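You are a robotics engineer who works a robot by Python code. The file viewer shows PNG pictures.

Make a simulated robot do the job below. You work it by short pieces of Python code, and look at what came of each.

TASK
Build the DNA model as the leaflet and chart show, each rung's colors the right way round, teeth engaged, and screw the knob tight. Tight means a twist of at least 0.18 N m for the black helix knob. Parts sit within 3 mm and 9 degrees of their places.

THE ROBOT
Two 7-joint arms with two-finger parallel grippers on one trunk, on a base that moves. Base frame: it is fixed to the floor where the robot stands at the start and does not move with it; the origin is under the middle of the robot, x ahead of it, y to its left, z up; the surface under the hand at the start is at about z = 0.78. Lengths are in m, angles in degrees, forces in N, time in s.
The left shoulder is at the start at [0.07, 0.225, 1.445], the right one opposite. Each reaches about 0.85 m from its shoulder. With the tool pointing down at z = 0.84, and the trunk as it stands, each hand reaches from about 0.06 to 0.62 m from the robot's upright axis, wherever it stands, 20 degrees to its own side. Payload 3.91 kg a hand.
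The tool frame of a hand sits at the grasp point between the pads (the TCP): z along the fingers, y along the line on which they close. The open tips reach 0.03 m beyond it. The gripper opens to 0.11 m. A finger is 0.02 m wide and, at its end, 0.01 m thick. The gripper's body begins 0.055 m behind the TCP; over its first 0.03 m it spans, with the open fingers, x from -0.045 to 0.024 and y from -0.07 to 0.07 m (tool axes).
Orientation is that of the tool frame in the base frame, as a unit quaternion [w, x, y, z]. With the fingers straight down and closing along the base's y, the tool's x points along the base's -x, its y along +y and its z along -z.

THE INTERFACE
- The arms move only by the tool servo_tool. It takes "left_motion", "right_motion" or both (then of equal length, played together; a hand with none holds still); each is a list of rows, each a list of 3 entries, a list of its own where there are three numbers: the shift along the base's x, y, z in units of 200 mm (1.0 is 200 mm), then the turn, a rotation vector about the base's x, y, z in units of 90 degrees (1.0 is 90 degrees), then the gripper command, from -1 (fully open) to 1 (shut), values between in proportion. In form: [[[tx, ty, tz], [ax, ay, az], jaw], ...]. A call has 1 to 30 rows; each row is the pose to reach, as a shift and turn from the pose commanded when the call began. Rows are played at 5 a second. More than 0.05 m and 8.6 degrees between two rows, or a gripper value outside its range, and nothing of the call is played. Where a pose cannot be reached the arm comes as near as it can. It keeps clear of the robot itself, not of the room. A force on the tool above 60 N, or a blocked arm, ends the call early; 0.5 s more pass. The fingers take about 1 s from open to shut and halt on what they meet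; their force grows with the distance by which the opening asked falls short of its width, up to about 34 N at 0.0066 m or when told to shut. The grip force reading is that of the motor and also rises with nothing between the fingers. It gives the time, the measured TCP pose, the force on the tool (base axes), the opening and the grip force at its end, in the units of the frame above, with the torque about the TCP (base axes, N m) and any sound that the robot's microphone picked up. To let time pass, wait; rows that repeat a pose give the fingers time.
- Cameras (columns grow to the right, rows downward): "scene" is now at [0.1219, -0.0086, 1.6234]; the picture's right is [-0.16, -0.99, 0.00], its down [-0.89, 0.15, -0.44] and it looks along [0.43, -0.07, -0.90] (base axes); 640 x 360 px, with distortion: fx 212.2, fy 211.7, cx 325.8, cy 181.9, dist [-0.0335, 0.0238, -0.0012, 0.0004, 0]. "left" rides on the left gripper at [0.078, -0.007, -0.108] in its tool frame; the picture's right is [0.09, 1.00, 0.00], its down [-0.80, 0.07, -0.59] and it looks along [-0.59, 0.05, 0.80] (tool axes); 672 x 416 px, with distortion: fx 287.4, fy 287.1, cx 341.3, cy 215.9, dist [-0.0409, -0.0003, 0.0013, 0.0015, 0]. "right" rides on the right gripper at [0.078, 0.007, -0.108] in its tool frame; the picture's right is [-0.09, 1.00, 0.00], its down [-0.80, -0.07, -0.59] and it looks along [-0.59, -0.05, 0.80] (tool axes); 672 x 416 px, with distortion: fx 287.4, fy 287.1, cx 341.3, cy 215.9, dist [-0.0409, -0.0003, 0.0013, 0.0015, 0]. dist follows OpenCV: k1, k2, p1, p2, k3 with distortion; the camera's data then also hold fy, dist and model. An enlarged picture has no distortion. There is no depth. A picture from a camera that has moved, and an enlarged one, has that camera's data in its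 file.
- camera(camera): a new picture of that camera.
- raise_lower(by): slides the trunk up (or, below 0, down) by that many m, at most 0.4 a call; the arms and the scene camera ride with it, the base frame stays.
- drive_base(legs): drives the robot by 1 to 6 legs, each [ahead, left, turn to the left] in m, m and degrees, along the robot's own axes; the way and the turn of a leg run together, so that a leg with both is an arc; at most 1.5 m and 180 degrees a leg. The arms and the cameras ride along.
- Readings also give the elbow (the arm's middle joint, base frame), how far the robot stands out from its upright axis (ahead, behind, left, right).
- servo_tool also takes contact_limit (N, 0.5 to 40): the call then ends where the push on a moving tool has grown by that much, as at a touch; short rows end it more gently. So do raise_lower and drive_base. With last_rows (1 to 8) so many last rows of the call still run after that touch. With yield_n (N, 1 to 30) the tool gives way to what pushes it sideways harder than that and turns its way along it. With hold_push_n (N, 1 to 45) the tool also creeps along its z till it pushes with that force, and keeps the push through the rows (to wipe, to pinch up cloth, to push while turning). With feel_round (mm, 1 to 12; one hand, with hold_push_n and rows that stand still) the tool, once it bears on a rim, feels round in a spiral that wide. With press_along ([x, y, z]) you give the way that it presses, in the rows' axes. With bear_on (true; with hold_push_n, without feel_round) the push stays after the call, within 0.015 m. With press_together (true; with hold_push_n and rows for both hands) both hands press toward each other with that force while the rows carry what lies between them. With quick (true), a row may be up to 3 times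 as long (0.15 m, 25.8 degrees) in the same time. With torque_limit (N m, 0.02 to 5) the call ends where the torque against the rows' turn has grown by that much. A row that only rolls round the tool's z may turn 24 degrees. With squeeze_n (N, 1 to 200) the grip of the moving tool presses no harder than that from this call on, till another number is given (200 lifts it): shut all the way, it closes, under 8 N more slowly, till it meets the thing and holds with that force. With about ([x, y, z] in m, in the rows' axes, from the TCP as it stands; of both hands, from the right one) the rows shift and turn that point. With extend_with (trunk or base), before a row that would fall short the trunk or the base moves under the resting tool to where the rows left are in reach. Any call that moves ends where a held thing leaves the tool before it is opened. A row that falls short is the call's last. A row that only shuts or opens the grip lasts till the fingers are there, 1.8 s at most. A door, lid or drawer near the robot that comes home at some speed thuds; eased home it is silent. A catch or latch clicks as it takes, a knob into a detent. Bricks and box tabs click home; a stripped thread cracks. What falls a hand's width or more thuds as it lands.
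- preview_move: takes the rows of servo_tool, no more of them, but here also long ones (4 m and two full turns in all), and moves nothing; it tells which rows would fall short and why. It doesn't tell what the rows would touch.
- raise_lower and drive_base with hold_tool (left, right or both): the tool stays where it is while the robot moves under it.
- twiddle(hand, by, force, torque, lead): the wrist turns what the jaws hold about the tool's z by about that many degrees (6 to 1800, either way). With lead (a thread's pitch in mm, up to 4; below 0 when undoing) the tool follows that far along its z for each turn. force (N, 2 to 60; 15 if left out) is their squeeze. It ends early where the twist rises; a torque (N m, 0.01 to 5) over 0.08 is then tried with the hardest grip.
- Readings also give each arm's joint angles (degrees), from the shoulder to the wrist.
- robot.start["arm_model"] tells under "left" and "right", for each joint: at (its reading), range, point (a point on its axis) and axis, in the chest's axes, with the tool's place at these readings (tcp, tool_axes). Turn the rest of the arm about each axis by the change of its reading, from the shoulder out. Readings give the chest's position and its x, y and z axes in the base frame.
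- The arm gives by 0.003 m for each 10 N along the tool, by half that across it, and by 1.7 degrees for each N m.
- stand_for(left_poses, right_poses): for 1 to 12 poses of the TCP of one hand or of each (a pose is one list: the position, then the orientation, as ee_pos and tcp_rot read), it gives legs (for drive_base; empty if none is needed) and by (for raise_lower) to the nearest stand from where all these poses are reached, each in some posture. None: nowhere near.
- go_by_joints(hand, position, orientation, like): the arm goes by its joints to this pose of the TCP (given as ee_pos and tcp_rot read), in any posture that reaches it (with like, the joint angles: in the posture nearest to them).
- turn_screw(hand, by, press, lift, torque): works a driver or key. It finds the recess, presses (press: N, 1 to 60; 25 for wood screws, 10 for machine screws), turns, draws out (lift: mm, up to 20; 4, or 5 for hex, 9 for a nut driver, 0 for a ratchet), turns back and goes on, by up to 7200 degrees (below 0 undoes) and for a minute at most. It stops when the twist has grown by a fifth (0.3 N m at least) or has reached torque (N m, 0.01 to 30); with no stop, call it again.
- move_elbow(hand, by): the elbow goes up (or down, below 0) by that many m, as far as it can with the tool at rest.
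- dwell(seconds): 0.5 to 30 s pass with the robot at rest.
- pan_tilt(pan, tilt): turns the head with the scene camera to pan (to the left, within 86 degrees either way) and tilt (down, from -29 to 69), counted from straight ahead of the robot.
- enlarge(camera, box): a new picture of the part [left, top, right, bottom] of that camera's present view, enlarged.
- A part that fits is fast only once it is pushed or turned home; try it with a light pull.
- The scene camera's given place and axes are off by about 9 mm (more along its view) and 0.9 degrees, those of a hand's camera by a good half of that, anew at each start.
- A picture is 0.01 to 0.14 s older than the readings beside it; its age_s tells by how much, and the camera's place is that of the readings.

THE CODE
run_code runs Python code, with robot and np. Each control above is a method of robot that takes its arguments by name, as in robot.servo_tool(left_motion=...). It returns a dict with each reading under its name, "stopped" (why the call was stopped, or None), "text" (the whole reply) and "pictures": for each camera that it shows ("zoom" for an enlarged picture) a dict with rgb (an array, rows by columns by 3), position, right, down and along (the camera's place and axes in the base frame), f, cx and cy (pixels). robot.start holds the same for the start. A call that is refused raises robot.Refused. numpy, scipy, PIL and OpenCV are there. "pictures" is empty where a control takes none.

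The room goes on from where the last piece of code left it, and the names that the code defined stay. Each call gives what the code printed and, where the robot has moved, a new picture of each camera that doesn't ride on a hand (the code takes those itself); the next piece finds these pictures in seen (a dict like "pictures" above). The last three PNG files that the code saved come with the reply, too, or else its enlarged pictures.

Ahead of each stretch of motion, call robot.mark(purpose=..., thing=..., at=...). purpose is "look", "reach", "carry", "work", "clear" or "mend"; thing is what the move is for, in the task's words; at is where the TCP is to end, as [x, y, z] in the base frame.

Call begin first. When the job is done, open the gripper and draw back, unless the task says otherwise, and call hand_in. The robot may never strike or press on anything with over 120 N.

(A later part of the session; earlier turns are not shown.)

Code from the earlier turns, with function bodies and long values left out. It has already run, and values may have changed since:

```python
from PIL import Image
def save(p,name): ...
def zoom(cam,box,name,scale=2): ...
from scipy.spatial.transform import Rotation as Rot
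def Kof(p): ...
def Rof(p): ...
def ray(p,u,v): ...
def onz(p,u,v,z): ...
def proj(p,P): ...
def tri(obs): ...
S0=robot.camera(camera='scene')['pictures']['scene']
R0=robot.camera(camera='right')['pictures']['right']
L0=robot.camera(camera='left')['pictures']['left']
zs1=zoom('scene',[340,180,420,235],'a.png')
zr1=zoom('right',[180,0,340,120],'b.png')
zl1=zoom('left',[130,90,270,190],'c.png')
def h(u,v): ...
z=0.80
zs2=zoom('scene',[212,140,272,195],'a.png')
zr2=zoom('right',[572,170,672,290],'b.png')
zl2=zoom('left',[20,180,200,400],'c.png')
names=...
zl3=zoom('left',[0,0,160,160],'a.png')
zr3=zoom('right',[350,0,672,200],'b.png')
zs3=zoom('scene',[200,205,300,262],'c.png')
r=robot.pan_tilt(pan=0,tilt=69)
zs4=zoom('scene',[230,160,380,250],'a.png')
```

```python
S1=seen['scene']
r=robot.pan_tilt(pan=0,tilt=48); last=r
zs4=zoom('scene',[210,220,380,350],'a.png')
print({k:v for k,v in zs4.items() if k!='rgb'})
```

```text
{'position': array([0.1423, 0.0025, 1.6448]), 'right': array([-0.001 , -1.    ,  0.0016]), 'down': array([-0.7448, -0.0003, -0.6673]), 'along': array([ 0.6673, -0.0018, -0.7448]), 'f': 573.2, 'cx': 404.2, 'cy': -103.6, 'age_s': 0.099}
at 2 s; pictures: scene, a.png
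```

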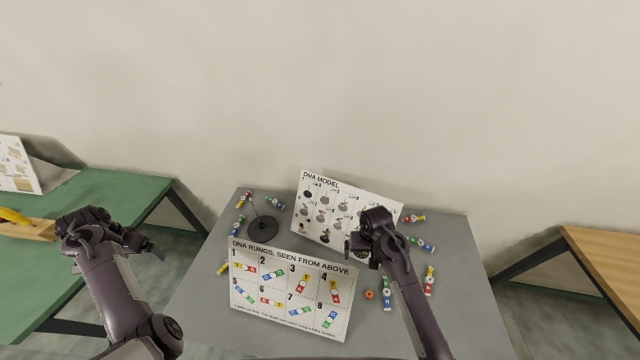

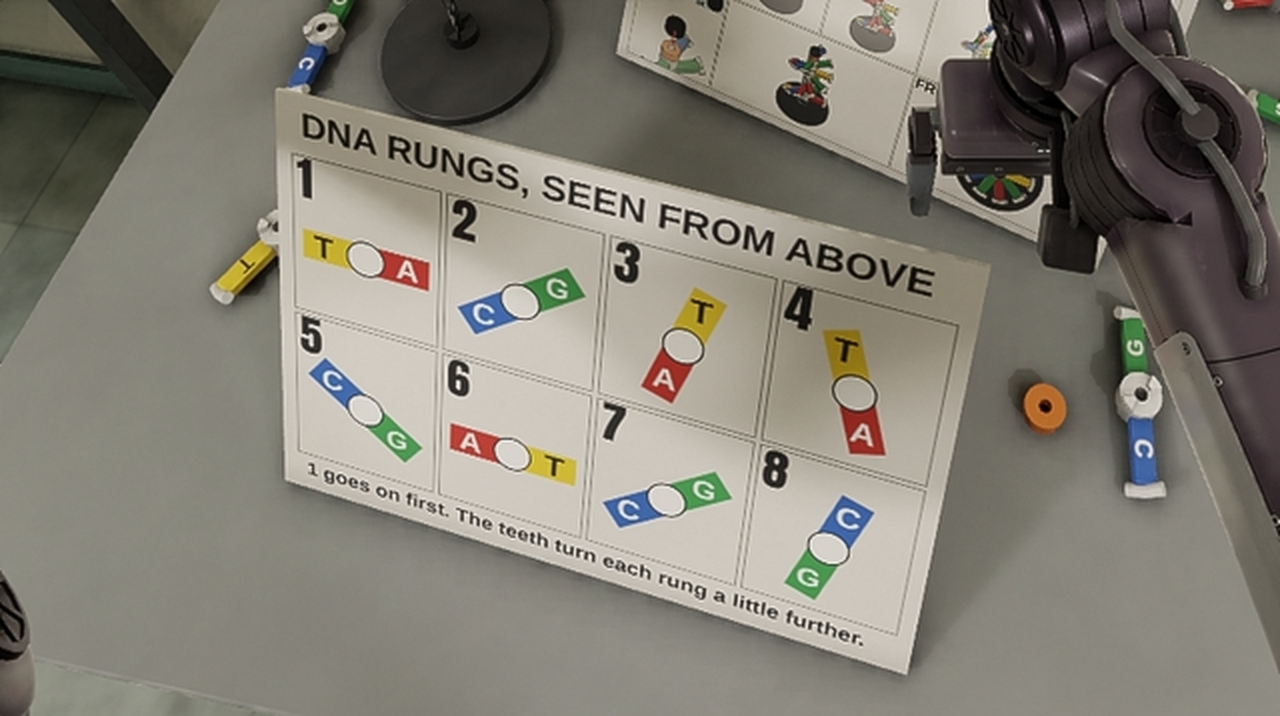

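```python
S2=seen['scene']
print('near edge',onz(zs4,*h(36,657),0.78),onz(zs4,*h(285,714),0.78))
print('chart bottom',onz(zs4,*h(285,479),0.78),onz(zs4,*h(908,675),0.78))
zs5=zoom('scene',[100,270,260,360],'a.png')
zs6=zoom('scene',[215,180,315,245],'b.png')
zs7=zoom('scene',[355,255,450,315],'c.png')
print(robot.stand_for(left_poses=[[0.64,0.32,0.83,0,0,1,0],[0.76,0.40,0.815,0,0,1,0]],right_poses=[[0.61,0.29,0.87,0,0,1,0],[0.66,-0.37,0.815,0,0,1,0]])['text'])
print(robot.preview_move(left_motion=[[[1.1,-1.0,-0.5],[0,0,0],-1]])['text'])
```

```text
near edge [0.2163 0.468  0.78  ] [0.1893 0.3095 0.78  ]
chart bottom [0.3102 0.3463 0.78  ] [ 0.2072 -0.0583  0.78  ]
legs: [[0.15, 0.15, 0.0]]
by: -0.3
left hand would fall short: row 1 (row 1: the arm is stretched; short by 0.011 m and 0.0 degrees; the last pose is in reach with the trunk moved by -0.15 m; with extend_with the robot looks for a place from which the rows are in reach)
at 2 s; pictures: scene, a.png, b.png, c.png
```

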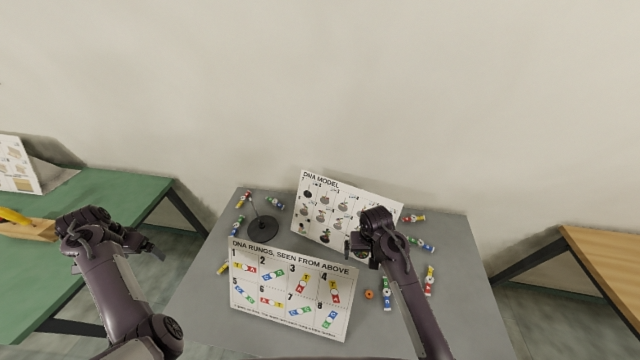

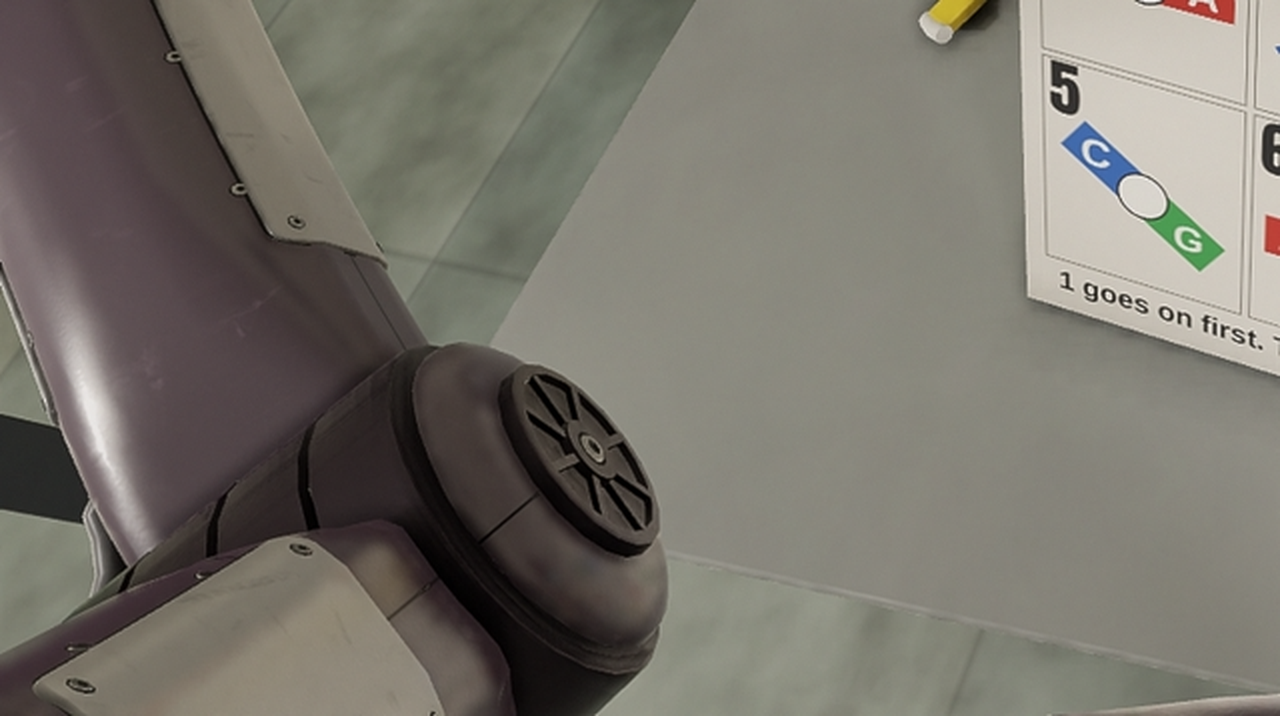

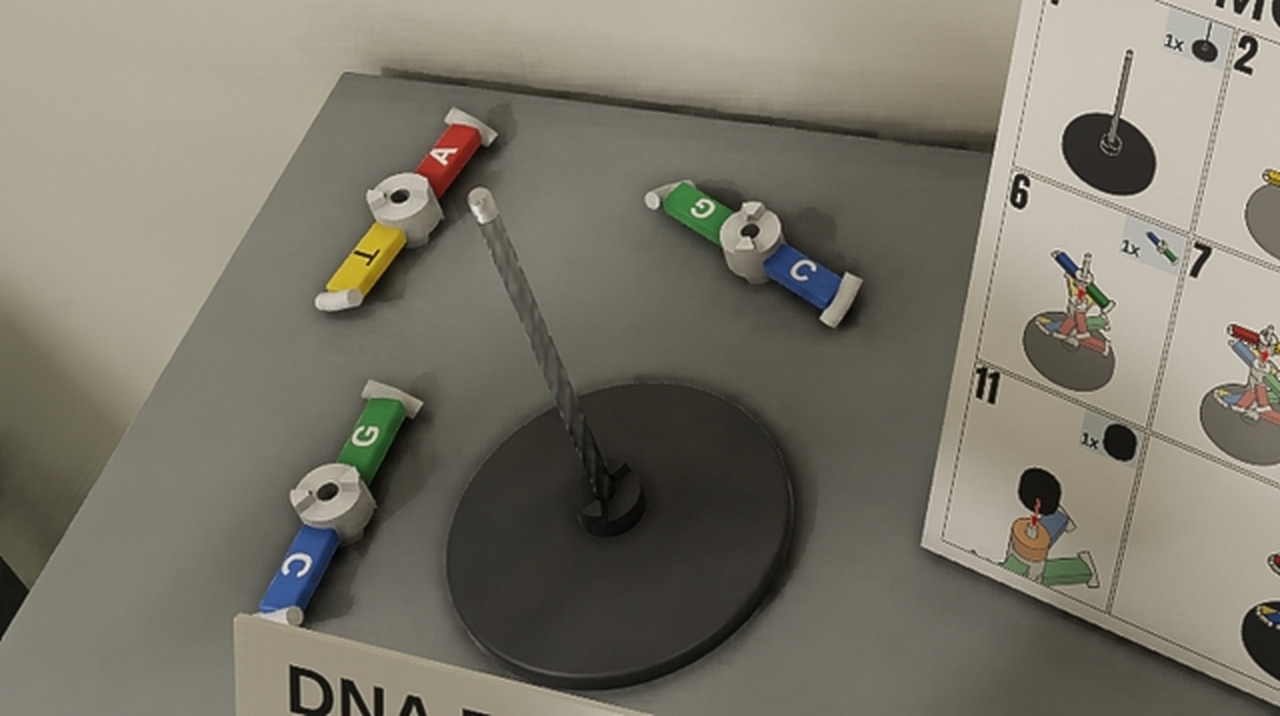

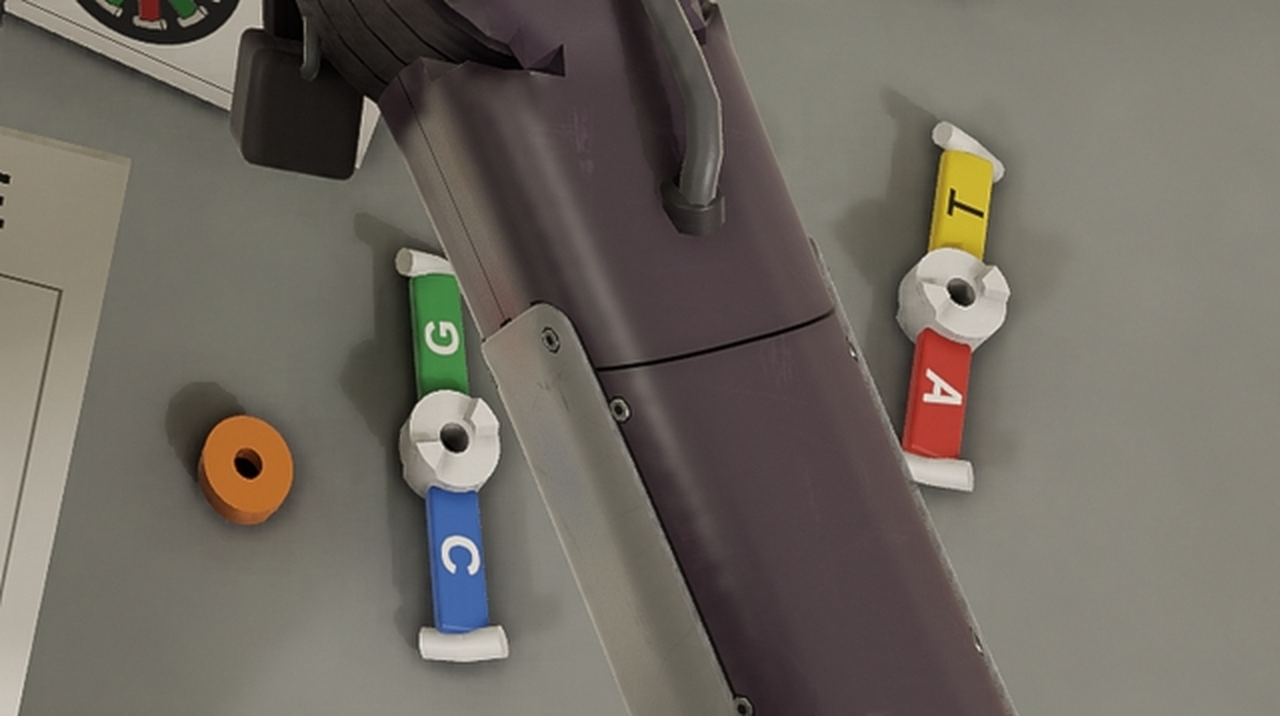

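```python
p0=np.array(last['right_ee_pos'])
for z in (0.66,0.80,0.95):
  for x in (0.2,0.15,0.10,0.05,0.0,-0.05,-0.1):
    mid=(np.array([0.3,-0.1,z])-p0)/0.2
    d=(np.array([x,0.0,z])-p0)/0.2
    t=robot.preview_move(right_motion=[[list(mid),[0,0,0],1],[list(d),[0,0,0],1]])
    print(z,x,t['text'][:170])
print(t.keys())
```

```text
0.66 0.2 right hand would fall short: row 2 (row 2: the arm would meet the robot's body; short by 0.012 m and 0.0 degrees; another posture of the arm reaches the last pose; with e
0.66 0.15 every row is in reach
0.66 0.1 every row is in reach
0.66 0.05 right hand would fall short: row 2 (row 2: the arm would meet the robot's body; short by 0.009 m and 0.0 degrees; another posture of the arm reaches the last pose; with e
0.66 0.0 right hand would fall short: row 2 (row 2: the arm would meet the robot's body; short by 0.055 m and 0.0 degrees; no clear posture reaches the last pose from here; it doe
0.66 -0.05 right hand would fall short: row 2 (row 2: the arm would meet the robot's body; short by 0.107 m and 0.0 degrees; no clear posture reaches the last pose from here; it doe
0.66 -0.1 right hand would fall short: row 2 (row 2: the arm would meet the robot's body; short by 0.157 m and 0.0 degrees; no clear posture reaches the last pose from here; it doe
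0.8 0.2 every row is in reach
0.8 0.15 every row is in reach
0.8 0.1 every row is in reach
0.8 0.05 every row is in reach
0.8 0.0 right hand would fall short: row 2 (row 2: the arm would meet the robot's body; short by 0.049 m and 0.0 degrees; no clear posture reaches the last pose from here; it doe
0.8 -0.05 right hand would fall short: row 2 (row 2: the arm would meet the robot's body; short by 0.101 m and 0.0 degrees; no clear posture reaches the last pose from here; it doe
0.8 -0.1 right hand would fall short: row 2 (row 2: the arm would meet the robot's body; short by 0.152 m and 0.0 degrees; no clear posture reaches the last pose from here; it doe
0.95 0.2 every row is in reach
0.95 0.15 every row is in reach
0.95 0.1 every row is in reach
0.95 0.05 every row is in reach
0.95 0.0 right hand would fall short: row 2 (row 2: the arm would meet the robot's body; short by 0.05 m and 0.0 degrees; the last pose is in reach with the trunk moved by -0.75 m
0.95 -0.05 right hand would fall short: row 2 (row 2: the arm would meet the robot's body; short by 0.099 m and 0.0 degrees; no clear posture reaches the last pose from here; it doe
0.95 -0.1 right hand would fall short: row 2 (row 2: the arm would meet the robot's body; short by 0.15 m and 0.0 degrees; no clear posture reaches the last pose from here; it does
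dict_keys(['stopped', 'text', 'right hand would fall short', 'pictures'])
at 2 s; pictures: scene
```

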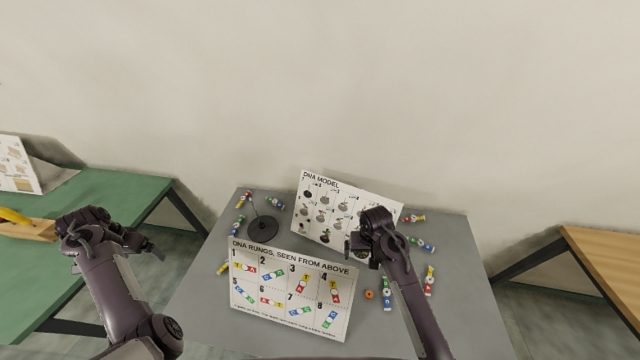

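```python
zr4=zoom('right',[60,50,280,250],'a.png')
zs8=zoom('scene',[380,195,470,260],'b.png')
zs9=zoom('scene',[285,160,410,260],'c.png')
```

```text
at 2 s; pictures: a.png, b.png, c.png
```

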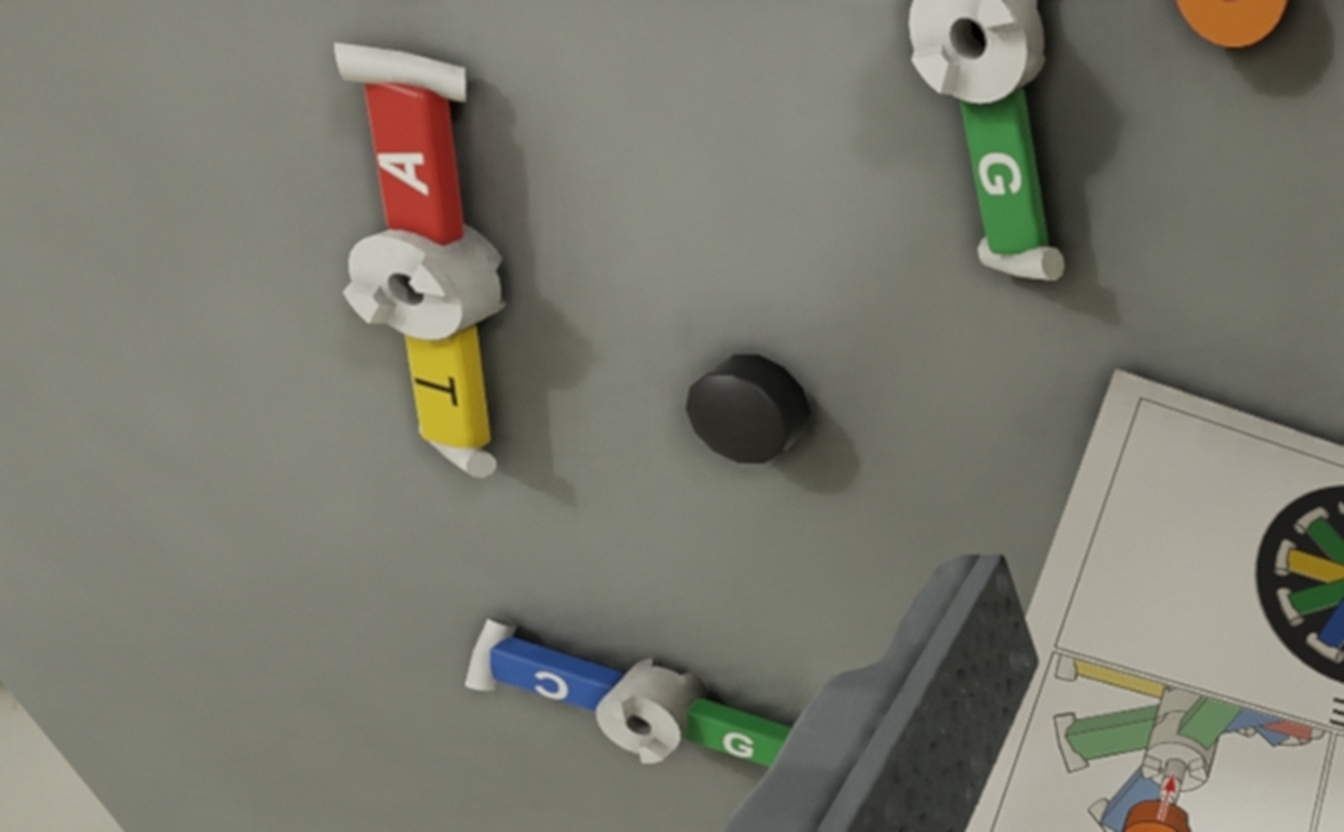

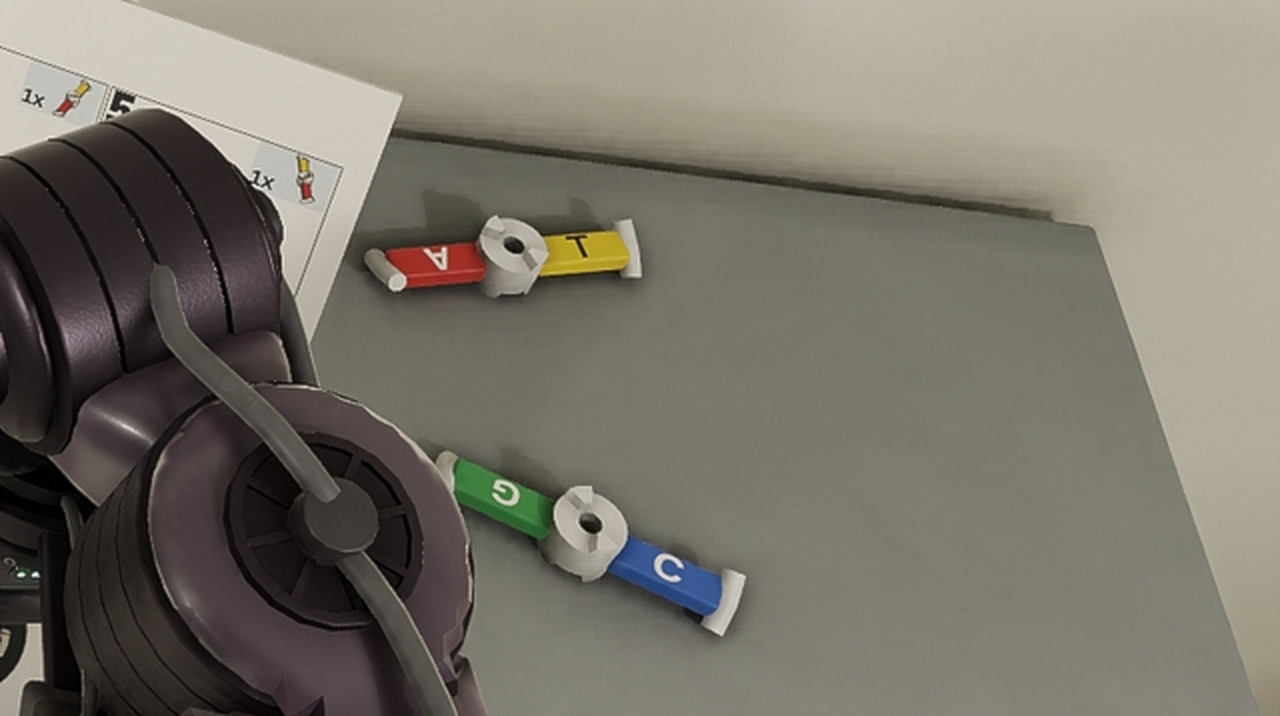

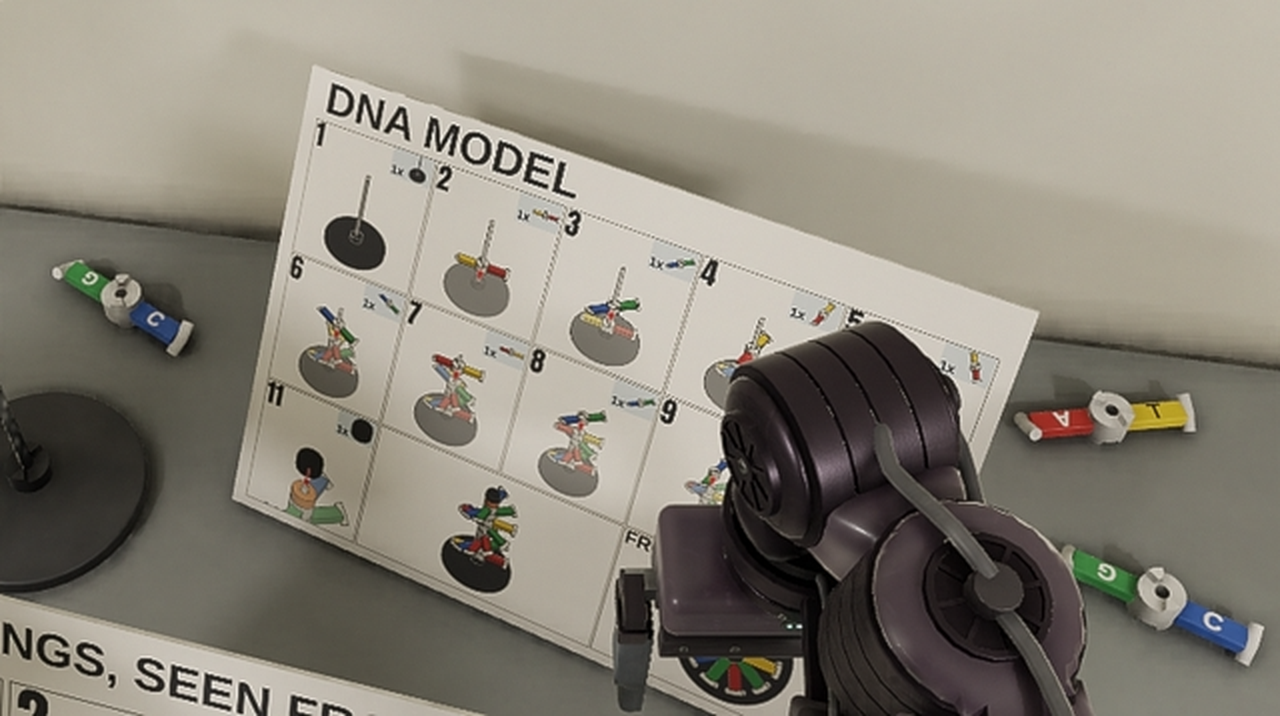

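```python
def zoomN(specs,name,cols=2):
    ps=[robot.enlarge(camera=c,box=[float(x) for x in b])['pictures']['zoom'] for c,b in specs]
    rows=(len(ps)+cols-1)//cols
    im=Image.new('RGB',(672*cols,416*rows))
    for i,p in enumerate(ps): im.paste(Image.fromarray(p['rgb']),(672*(i%cols),416*(i//cols)))
    im.save(name); return ps
zf=zoomN([('left',[170,150,282,219]),('left',[410,165,522,234]),('right',[180,170,292,239]),('right',[410,152,522,221])],'a.png')
for p in zf: print(p['f'],p['cx'],p['cy'])
zg=zoomN([('scene',[45,195,175,270]),('scene',[335,200,420,275])],'b.png')
```

```text
1672.3 1018.1 395.1
1682.0 -402.7 306.8
1683.4 961.5 276.9
1680.6 -402.4 383.8
at 2 s; pictures: a.png, b.png
```

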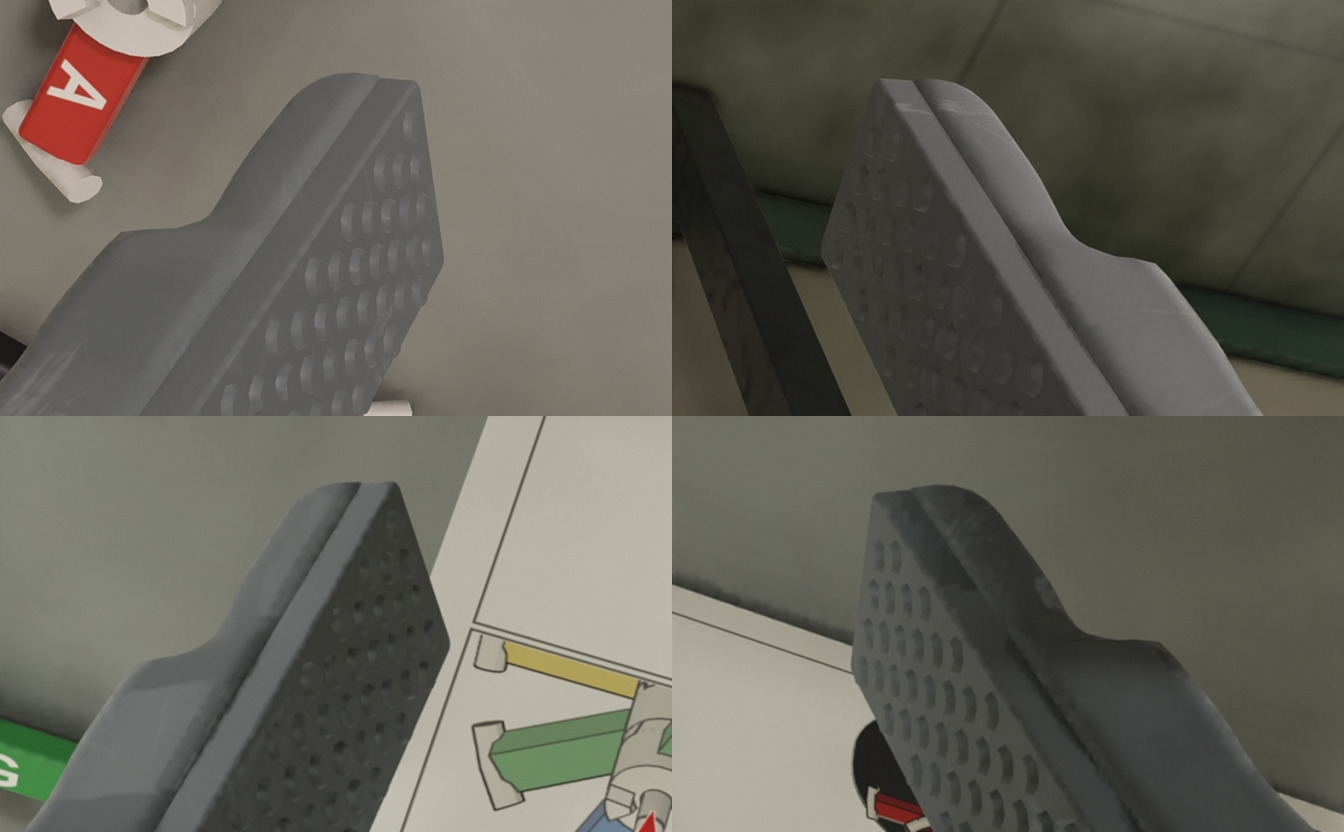

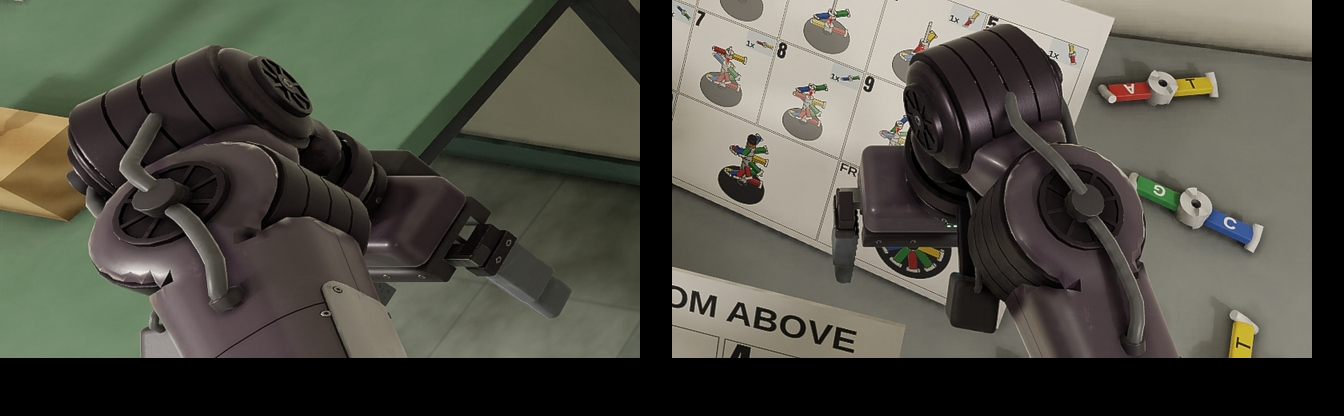

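```python
from scipy.optimize import least_squares
print(last['left_tcp_rot'],last['left_ee_pos'])
def q2R(q): return Rot.from_quat([q[1],q[2],q[3],q[0]]).as_matrix()
def R2q(R):
    q=Rot.from_matrix(R).as_quat(); return [float(q[3]),float(q[0]),float(q[1]),float(q[2])]
MOUNT={}
for hd,p in (('left',L0),('right',R0)):
    Rt=q2R(robot.start[hd+'_tcp_rot']); pt=np.array(robot.start[hd+'_ee_pos'])
    MOUNT[hd]=(Rof(p)@Rt, Rt.T@(p['position']-pt)); print(hd,MOUNT[hd])
def ortho(R):
    u,s,vt=np.linalg.svd(R); return u@vt
def toolpose(hd,p):
    Rm,pm=MOUNT[hd]; Rt=ortho(Rof(p).T@Rm); return np.array(p['position'])-Rt@pm,Rt
def intool(hd,p):
    q=dict(p); Rm,pm=MOUNT[hd]; q['position']=pm; q['right'],q['down'],q['along']=Rm; return q
for hd,p,(u,v),sg in [('left',zf[0],(418,81),-1),('left',zf[0],(444,263),-1),('left',zf[1],(877-672,78),1),('left',zf[1],(820-672,254),1),('right',zf[2],(397,481-416),-1),('right',zf[2],(451,645-416),-1),('right',zf[3],(873-672,493-416),1),('right',zf[3],(851-672,671-416),1)]:
    q=intool(hd,p); r_=ray(q,u,v); o=q['position']; print(hd,o+r_*(sg*0.055-o[1])/r_[1])
```

```text
[-0.001, 0.0, 1.0, -0.002] [0.4081, 0.5878, 1.0241]
left (array([[ 0.0899,  0.9959, -0.0024],
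       [-0.8005,  0.0707, -0.5951],
       [-0.5925,  0.0554,  0.8037]]), array([ 0.0791, -0.0072, -0.1096]))
right (array([[-0.0863,  0.9962, -0.0022],
       [-0.8012, -0.0707, -0.5942],
       [-0.5921, -0.0496,  0.8043]]), array([ 0.0782,  0.0075, -0.1094]))
left [ 0.0072 -0.055   0.0293]
left [-0.0125 -0.055   0.0297]
left [0.0099 0.055  0.0259]
left [-0.0091  0.055   0.0252]
right [ 0.0012 -0.055   0.0373]
right [-0.0188 -0.055   0.0374]
right [0.0076 0.055  0.0257]
right [-0.0105  0.055   0.025 ]
at 2 s; pictures: none, as the robot has not moved
```

```python
print(robot.camera(camera='left').keys())
OBS=[]   # (cam,pic,u,v,name,sigma_px)
def ob(cam,p,uv,name,s=1.5): OBS.append((cam,{k:v for k,v in p.items() if k!='rgb'},uv[0],uv[1],name,s))
TOOLOBS=[('left',zf[0],(418,81),(1,-1)),('left',zf[0],(444,263),(-1,-1)),('left',zf[1],(877-672,78),(1,1)),('left',zf[1],(820-672,254),(-1,1)),('right',zf[2],(397,481-416),(1,-1)),('right',zf[2],(451,645-416),(-1,-1)),('right',zf[3],(873-672,493-416),(1,1)),('right',zf[3],(851-672,671-416),(-1,1))]
ob('scene',zs1,h(481,435),'CG_R1');ob('right',zr1,h(541,368),'CG_R1');ob('scene',zs7,h(454,437),'CG_R1');ob('right',zr4,h(967,37),'CG_R1')
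ob('scene',zs1,h(283,491),'spacer');ob('right',zr1,h(972,272),'spacer');ob('scene',zs7,h(248,464),'spacer')
ob('scene',zs1,h(965,225),'AT_R1');ob('scene',zs7,h(960,292),'AT_R1');ob('right',zr4,h(406,289),'AT_R1')
ob('scene',zs8,h(590,523),'CG_R2');ob('right',zr4,h(639,724),'CG_R2')
ob('scene',zs8,h(513,245),'AT_R2')
ob('scene',zs2,h(608,415),'rodbase',4);ob('right',zr2,h(858,487),'rodbase',4)
ob('scene',zs2,h(353,68),'tip');ob('left',zl2,h(260,745),'tip');ob('scene',zs6,h(479,196),'tip')
ob('scene',zs2,h(267,467),'CG_L2');ob('left',zl2,h(980,260),'CG_L2');ob('scene',zs6,h(327,491),'CG_L2')
ob('scene',zs2,h(267,101),'AT_L1');ob('scene',zs6,h(400,196),'AT_L1')
ob('scene',zs2,h(723,85),'CG_L1');ob('scene',zs6,h(750,231),'CG_L1')
ob('left',zl1,h(611,491),'AT_L2');ob('left',zl3,h(1090,779),'AT_L2')
ob('scene',zs2,h(1008,426),'leafBL');ob('left',zl2,h(414,172),'leafBL');ob('right',zr2,h(157,404),'leafBL');ob('scene',zs6,h(921,544),'leafBL')
ob('scene',zs2,h(1031,415),'leafBLi');ob('left',zl2,h(374,179),'leafBLi');ob('right',zr2,h(129,422),'leafBLi');ob('scene',zs6,h(943,541),'leafBLi')
ob('scene',zs1,h(371,204),'leafBR');ob('right',zr4,h(1117,369),'leafBR')
ob('scene',zs1,h(125,208),'chartTR',3);ob('right',zr3,h(420,396),'chartTR',3);ob('scene',zs7,h(131,163),'chartTR',3)
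ob('scene',zs1,h(69,342),'chartTRi');ob('right',zr3,h(502,36),'chartTRi');ob('scene',zs7,h(62,291),'chartTRi')
ob('scene',zs3,h(367,497),'c5a');ob('left',zl3,h(556,37),'c5a');ob('scene',zs5,h(1046,254),'c5a')
ob('scene',zs3,h(280,229),'c5b');ob('left',zl3,h(154,423),'c5b');ob('scene',zs5,h(1042,54),'c5b')
CAM={'scene':np.zeros(6),'left':np.zeros(6),'right':np.zeros(6)}
PTS={}
EXTRA={'zh':0.80}
HOLES=['CG_R1','AT_R1','CG_R2','AT_R2','CG_L2','AT_L1','CG_L1','AT_L2']
def corr(cam,p,e=None):
    e=CAM[cam] if e is None else e
    R=Rof(p); q=dict(p); q['position']=np.array(p['position'])+R.T@e[:3]
    R2=Rot.from_rotvec(e[3:]).as_matrix().T@ortho(R); q['right'],q['down'],q['along']=R2; return q
def pproj(p,P):
    if p.get('dist',None) is not None: return proj(p,P)[0]
    c=Rof(p)@(np.array(P)-p['position']); return np.array([p['f']*c[0]/c[2]+p['cx'],p['f']*c[1]/c[2]+p['cy']])
def BA(verbose=True):
    names=sorted({o[4] for o in OBS})
    for n in names:
        if n not in PTS:
            oo=[o for o in OBS if o[4]==n]
            if len({o[0] for o in oo})>1 and n not in HOLES+['spacer']: PTS[n]=tri([(corr(o[0],o[1]),o[2],o[3]) for o in oo])[0]
            else: PTS[n]=onz(corr(oo[0][0],oo[0][1]),oo[0][2],oo[0][3],0.80)
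    cams=list(CAM)
    x0=np.concatenate([CAM[c] for c in cams]+[PTS[n] for n in names]+[[EXTRA['zh'],EXTRA.get('fx',0.0097),EXTRA.get('fz',0.03),EXTRA.get('fy',0.055)]])
    def unpack(x): return {c:x[6*i:6*i+6] for i,c in enumerate(cams)},{n:x[18+3*i:21+3*i] for i,n in enumerate(names)},x[-4:]
    def res(x,det=False):
        C,P,(zh,fx,fz,fy)=unpack(x); out=[];dd=[]
        for cam,p,u,v,n,s in OBS:
            d=np.linalg.norm(PTS[n]-p['position']); e=pproj(corr(cam,p,C[cam]),P[n])-[u,v]
            sg=np.sqrt(s**2+(0.0003/d*p['f'])**2+(0.0007*p['f'])**2); out+=list(e/sg); dd.append((cam,n,e/p['f']*d*1000,e/sg))
        for hd,p,uv,(sx,sy) in TOOLOBS:
            e=pproj(corr(hd,intool(hd,p),C[hd]),[sx*fx,sy*fy,fz])-uv; out+=list(e/3); dd.append((hd,'finger',e/p['f']*160,e/3))
        for c in cams:
            k=1 if c=='scene' else 0.55
            out+=list(C[c][:3]/(0.007*k))+list(C[c][3:]/(np.radians(0.7)*k))
        for n in HOLES: out.append((P[n][2]-zh)/0.0002)
        out+=[(P['leafBL'][2]-P['leafBR'][2])/0.0002,(P['leafBL'][2]-0.783)/0.005,(fx-0.0097)/0.0005,(fz-0.03)/0.001,(fy-0.055)/0.0005]
        out+=list((P['tip'][:2]-P['rodbase'][:2])/0.0003)
        return dd if det else np.array(out)
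    s=least_squares(res,x0,x_scale=0.001,loss='soft_l1',f_scale=2)
    C,P,ex=unpack(s.x); CAM.update(C);PTS.update(P);EXTRA.update(zh=ex[0],fx=ex[1],fz=ex[2],fy=ex[3])
    sd=np.sqrt(np.diag(np.linalg.inv(s.jac.T@s.jac))); Cs,Ps,_=unpack(sd)
    print('cost',s.cost,len(s.fun),EXTRA)
    for c in cams: print(c,C[c][:3]*1000,np.degrees(C[c][3:]),'sd',np.round(Cs[c][:3]*1000,1),np.round(np.degrees(Cs[c][3:]),2))
    for n in names:
        if verbose is True or n in verbose: print(n,P[n],np.round(Ps[n]*1000,1))
    for d in res(s.x,True):
        if np.abs(d[3]).max()>2: print('  big',d[:3])
BA()
```

```text
dict_keys(['stopped', 'text', 'taken', 'pictures'])
cost 8.581983671861225 147 {'zh': np.float64(0.7992558763329901), 'fx': np.float64(0.00964896117656325), 'fz': np.float64(0.029852472026987376), 'fy': np.float64(0.05503320067639872)}
scene [  2.1089  -1.0983 -11.6274] [ 0.8598 -0.4431  0.0826] sd [2.9 2.9 1.4] [0.21 0.19 0.08]
left [ 0.1068 -0.7966  1.5332] [ 0.576  -0.3124  0.3727] sd [0.6 0.9 1.3] [0.26 0.2  0.12]
right [-1.1765 -2.8458 -4.7769] [ 0.0514 -0.5246  0.1371] sd [0.6 0.8 1.3] [0.23 0.18 0.11]
AT_L1 [0.8129 0.4356 0.7993] [2.7 1.8 2.4]
AT_L2 [0.4808 0.4054 0.7993] [1.4 1.3 2.4]
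AT_R1 [ 0.4099 -0.3964  0.7993] [1.2 2.1 2.4]
AT_R2 [ 0.6936 -0.4118  0.7993] [2.6 2.7 2.4]
CG_L1 [0.792  0.2666 0.7993] [2.6 1.5 2.4]
CG_L2 [0.6529 0.4234 0.7993] [2.  1.2 2.4]
CG_R1 [ 0.3656 -0.2215  0.7993] [1.  1.  2.4]
CG_R2 [ 0.563  -0.4059  0.7993] [1.9 2.4 2.4]
c5a [0.3286 0.3409 0.8083] [1.2 1.  1.9]
c5b [0.3835 0.3272 0.9063] [1.  1.  1.5]
chartTR [ 0.3596 -0.0912  1.0446] [1.2 1.1 3.5]
chartTRi [ 0.3425 -0.076   1.0083] [0.7 0.9 2.6]
leafBL [0.6373 0.1716 0.7814] [1.8 1.1 2.2]
leafBLi [0.6357 0.1611 0.7885] [1.8 1.1 2.3]
leafBR [ 0.4563 -0.2094  0.7814] [1.4 1.3 2.3]
rodbase [0.6459 0.3003 0.8118] [1.5 1.  2.7]
spacer [ 0.3602 -0.1566  0.7905] [1.1 1.  4.9]
tip [0.6459 0.3003 1.0095] [1.4 1.  1.7]
at 2 s; pictures: none, as the robot has not moved
```

```python
def W(cam,p,uv,z): return onz(corr(cam,p),*h(*uv),z)
def az(a,b): d=np.array(b)-np.array(a); return np.degrees(np.arctan2(d[1],d[0]))%360
def onplane(cam,p,uv,P0,n):
    q=corr(cam,p); r_=ray(q,*uv); o=q['position']; return o+r_*((P0-o)@n)/(r_@n)
cBL=W('scene',zs4,(285,479),0.7814); cBR=W('scene',zs4,(908,675),0.7814)
n=np.cross(cBR-cBL,PTS['chartTR']-cBL); n/=np.linalg.norm(n)
cTL=onplane('scene',zs4,h(275,91),cBL,n); cTR=PTS['chartTR']; print('chart',cBL,cBR,cTL,cTR,n)
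lBL,lBR=PTS['leafBL'],PTS['leafBR']; e=(lBR-lBL)/np.linalg.norm(lBR-lBL)
q=corr('scene',zs9); 
f=lambda x:np.r_[pproj(q,lBL+x)-h(313,66),pproj(q,lBR+x)-h(1038,312),x@e*1000]
s=least_squares(f,[0.1,-0.05,0.25]); lTL,lTR=lBL+s.x,lBR+s.x; print('leaflet',lTL,lTR,s.fun)
print('chart foot',W('left',zl3,(798,803),0.781),W('right',zr3,(59,355),0.781))
print('table far',W('scene',zs6,(343,72),0.779),W('scene',zs8,(1092,226),0.779),'near',W('scene',zs5,(670,554),0.779),W('scene',zs5,(1275,683),0.779))
za=0.794
E={'AT_L1':(zs6,(467,128),(341,283),'A->T'),'CG_L1':(zs6,(675,190),(836,290),'G->C'),'CG_L2':(zs6,(387,401),(277,604),'G->C'),'CG_R1':(zs7,(437,275),(463,628),'G->C'),'AT_R1':(zs7,(970,153),(937,455),'T->A'),'AT_R2':(zs8,(398,260),(620,243),'A->T'),'CG_R2':(zs8,(460,470),(718,592),'G->C')}
AZ={}
for k,(p,a,b,t) in E.items():
    A=W('scene',p,a,za);B=W('scene',p,b,za); AZ[k]=az(A,B); print(k,t,round(az(A,B),1),np.linalg.norm(B-A))
A=W('left',zl1,(513,703),za);B=W('left',zl1,(775,215),za);print('AT_L2 A->T',az(A,B),np.linalg.norm(B-A))
print('teeth',az(W('right',zr2,(913,457),0.816),W('right',zr2,(840,531),0.816)),az(W('scene',zs2,(597,439),0.816),W('scene',zs2,(622,386),0.816)))
print('base',W('scene',zs6,(447,565),0.79),W('scene',zs6,(792,500),0.79),W('scene',zs6,(650,383),0.79),W('scene',zs6,(585,675),0.79))
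print('knob',W('right',zr4,(733,417),0.797))
print('arm width',np.linalg.norm(W('right',zr1,(528,472),za)-W('right',zr1,(622,458),za)))
zb=zoomN([('right',[620,220,672,255]),('scene',[252,218,272,233]),('scene',[360,287,378,301]),('right',[284,16,324,56])],'a.png')
im=np.array(Image.open('a.png')).astype(float); im[:416]=255*(im[:416]/110).clip(0,1)**0.7; Image.fromarray(im.astype('uint8')).save('a.png')
print([p['f'] for p in zb])
```

```text
chart [0.3175 0.3559 0.7814] [ 0.2142 -0.0549  0.7814] [0.4619 0.3174 1.044 ] [ 0.3596 -0.0912  1.0446] [-0.8429  0.2118  0.4947]
leaflet [0.7752 0.1064 1.0406] [ 0.5942 -0.2746  1.0406] [ 0.147  -0.3051  0.1097  0.3442 -0.2589]
chart foot [0.5034 0.3088 0.781 ] [ 0.4014 -0.1012  0.781 ]
table far [0.909  0.4968 0.779 ] [ 0.7168 -0.6838  0.779 ] near [0.2208 0.4789 0.779 ] [0.1793 0.2118 0.779 ]
AT_L1 A->T 159.5 0.09935541335941495
CG_L1 G->C 235.5 0.10322291798377972
CG_L2 G->C 169.5 0.1005635133070078
CG_R1 G->C 173.6 0.10354749379988096
AT_R1 T->A 156.0 0.10381216097752237
AT_R2 A->T 275.0 0.09989423626136922
CG_R2 G->C 239.1 0.1016072143940744
AT_L2 A->T 145.34824434431292 0.1021488591007856
teeth 350.60559339678247 338.0016465943542
base [0.6233 0.3675 0.79  ] [0.6545 0.2274 0.79  ] [0.7141 0.3001 0.79  ] [0.5736 0.2988 0.79  ]
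knob [ 0.4552 -0.3231  0.797 ]
arm width 0.015150215149254716
[3165.2, 3289.8, 3289.8, 2787.4]
at 2 s; pictures: a.png
```

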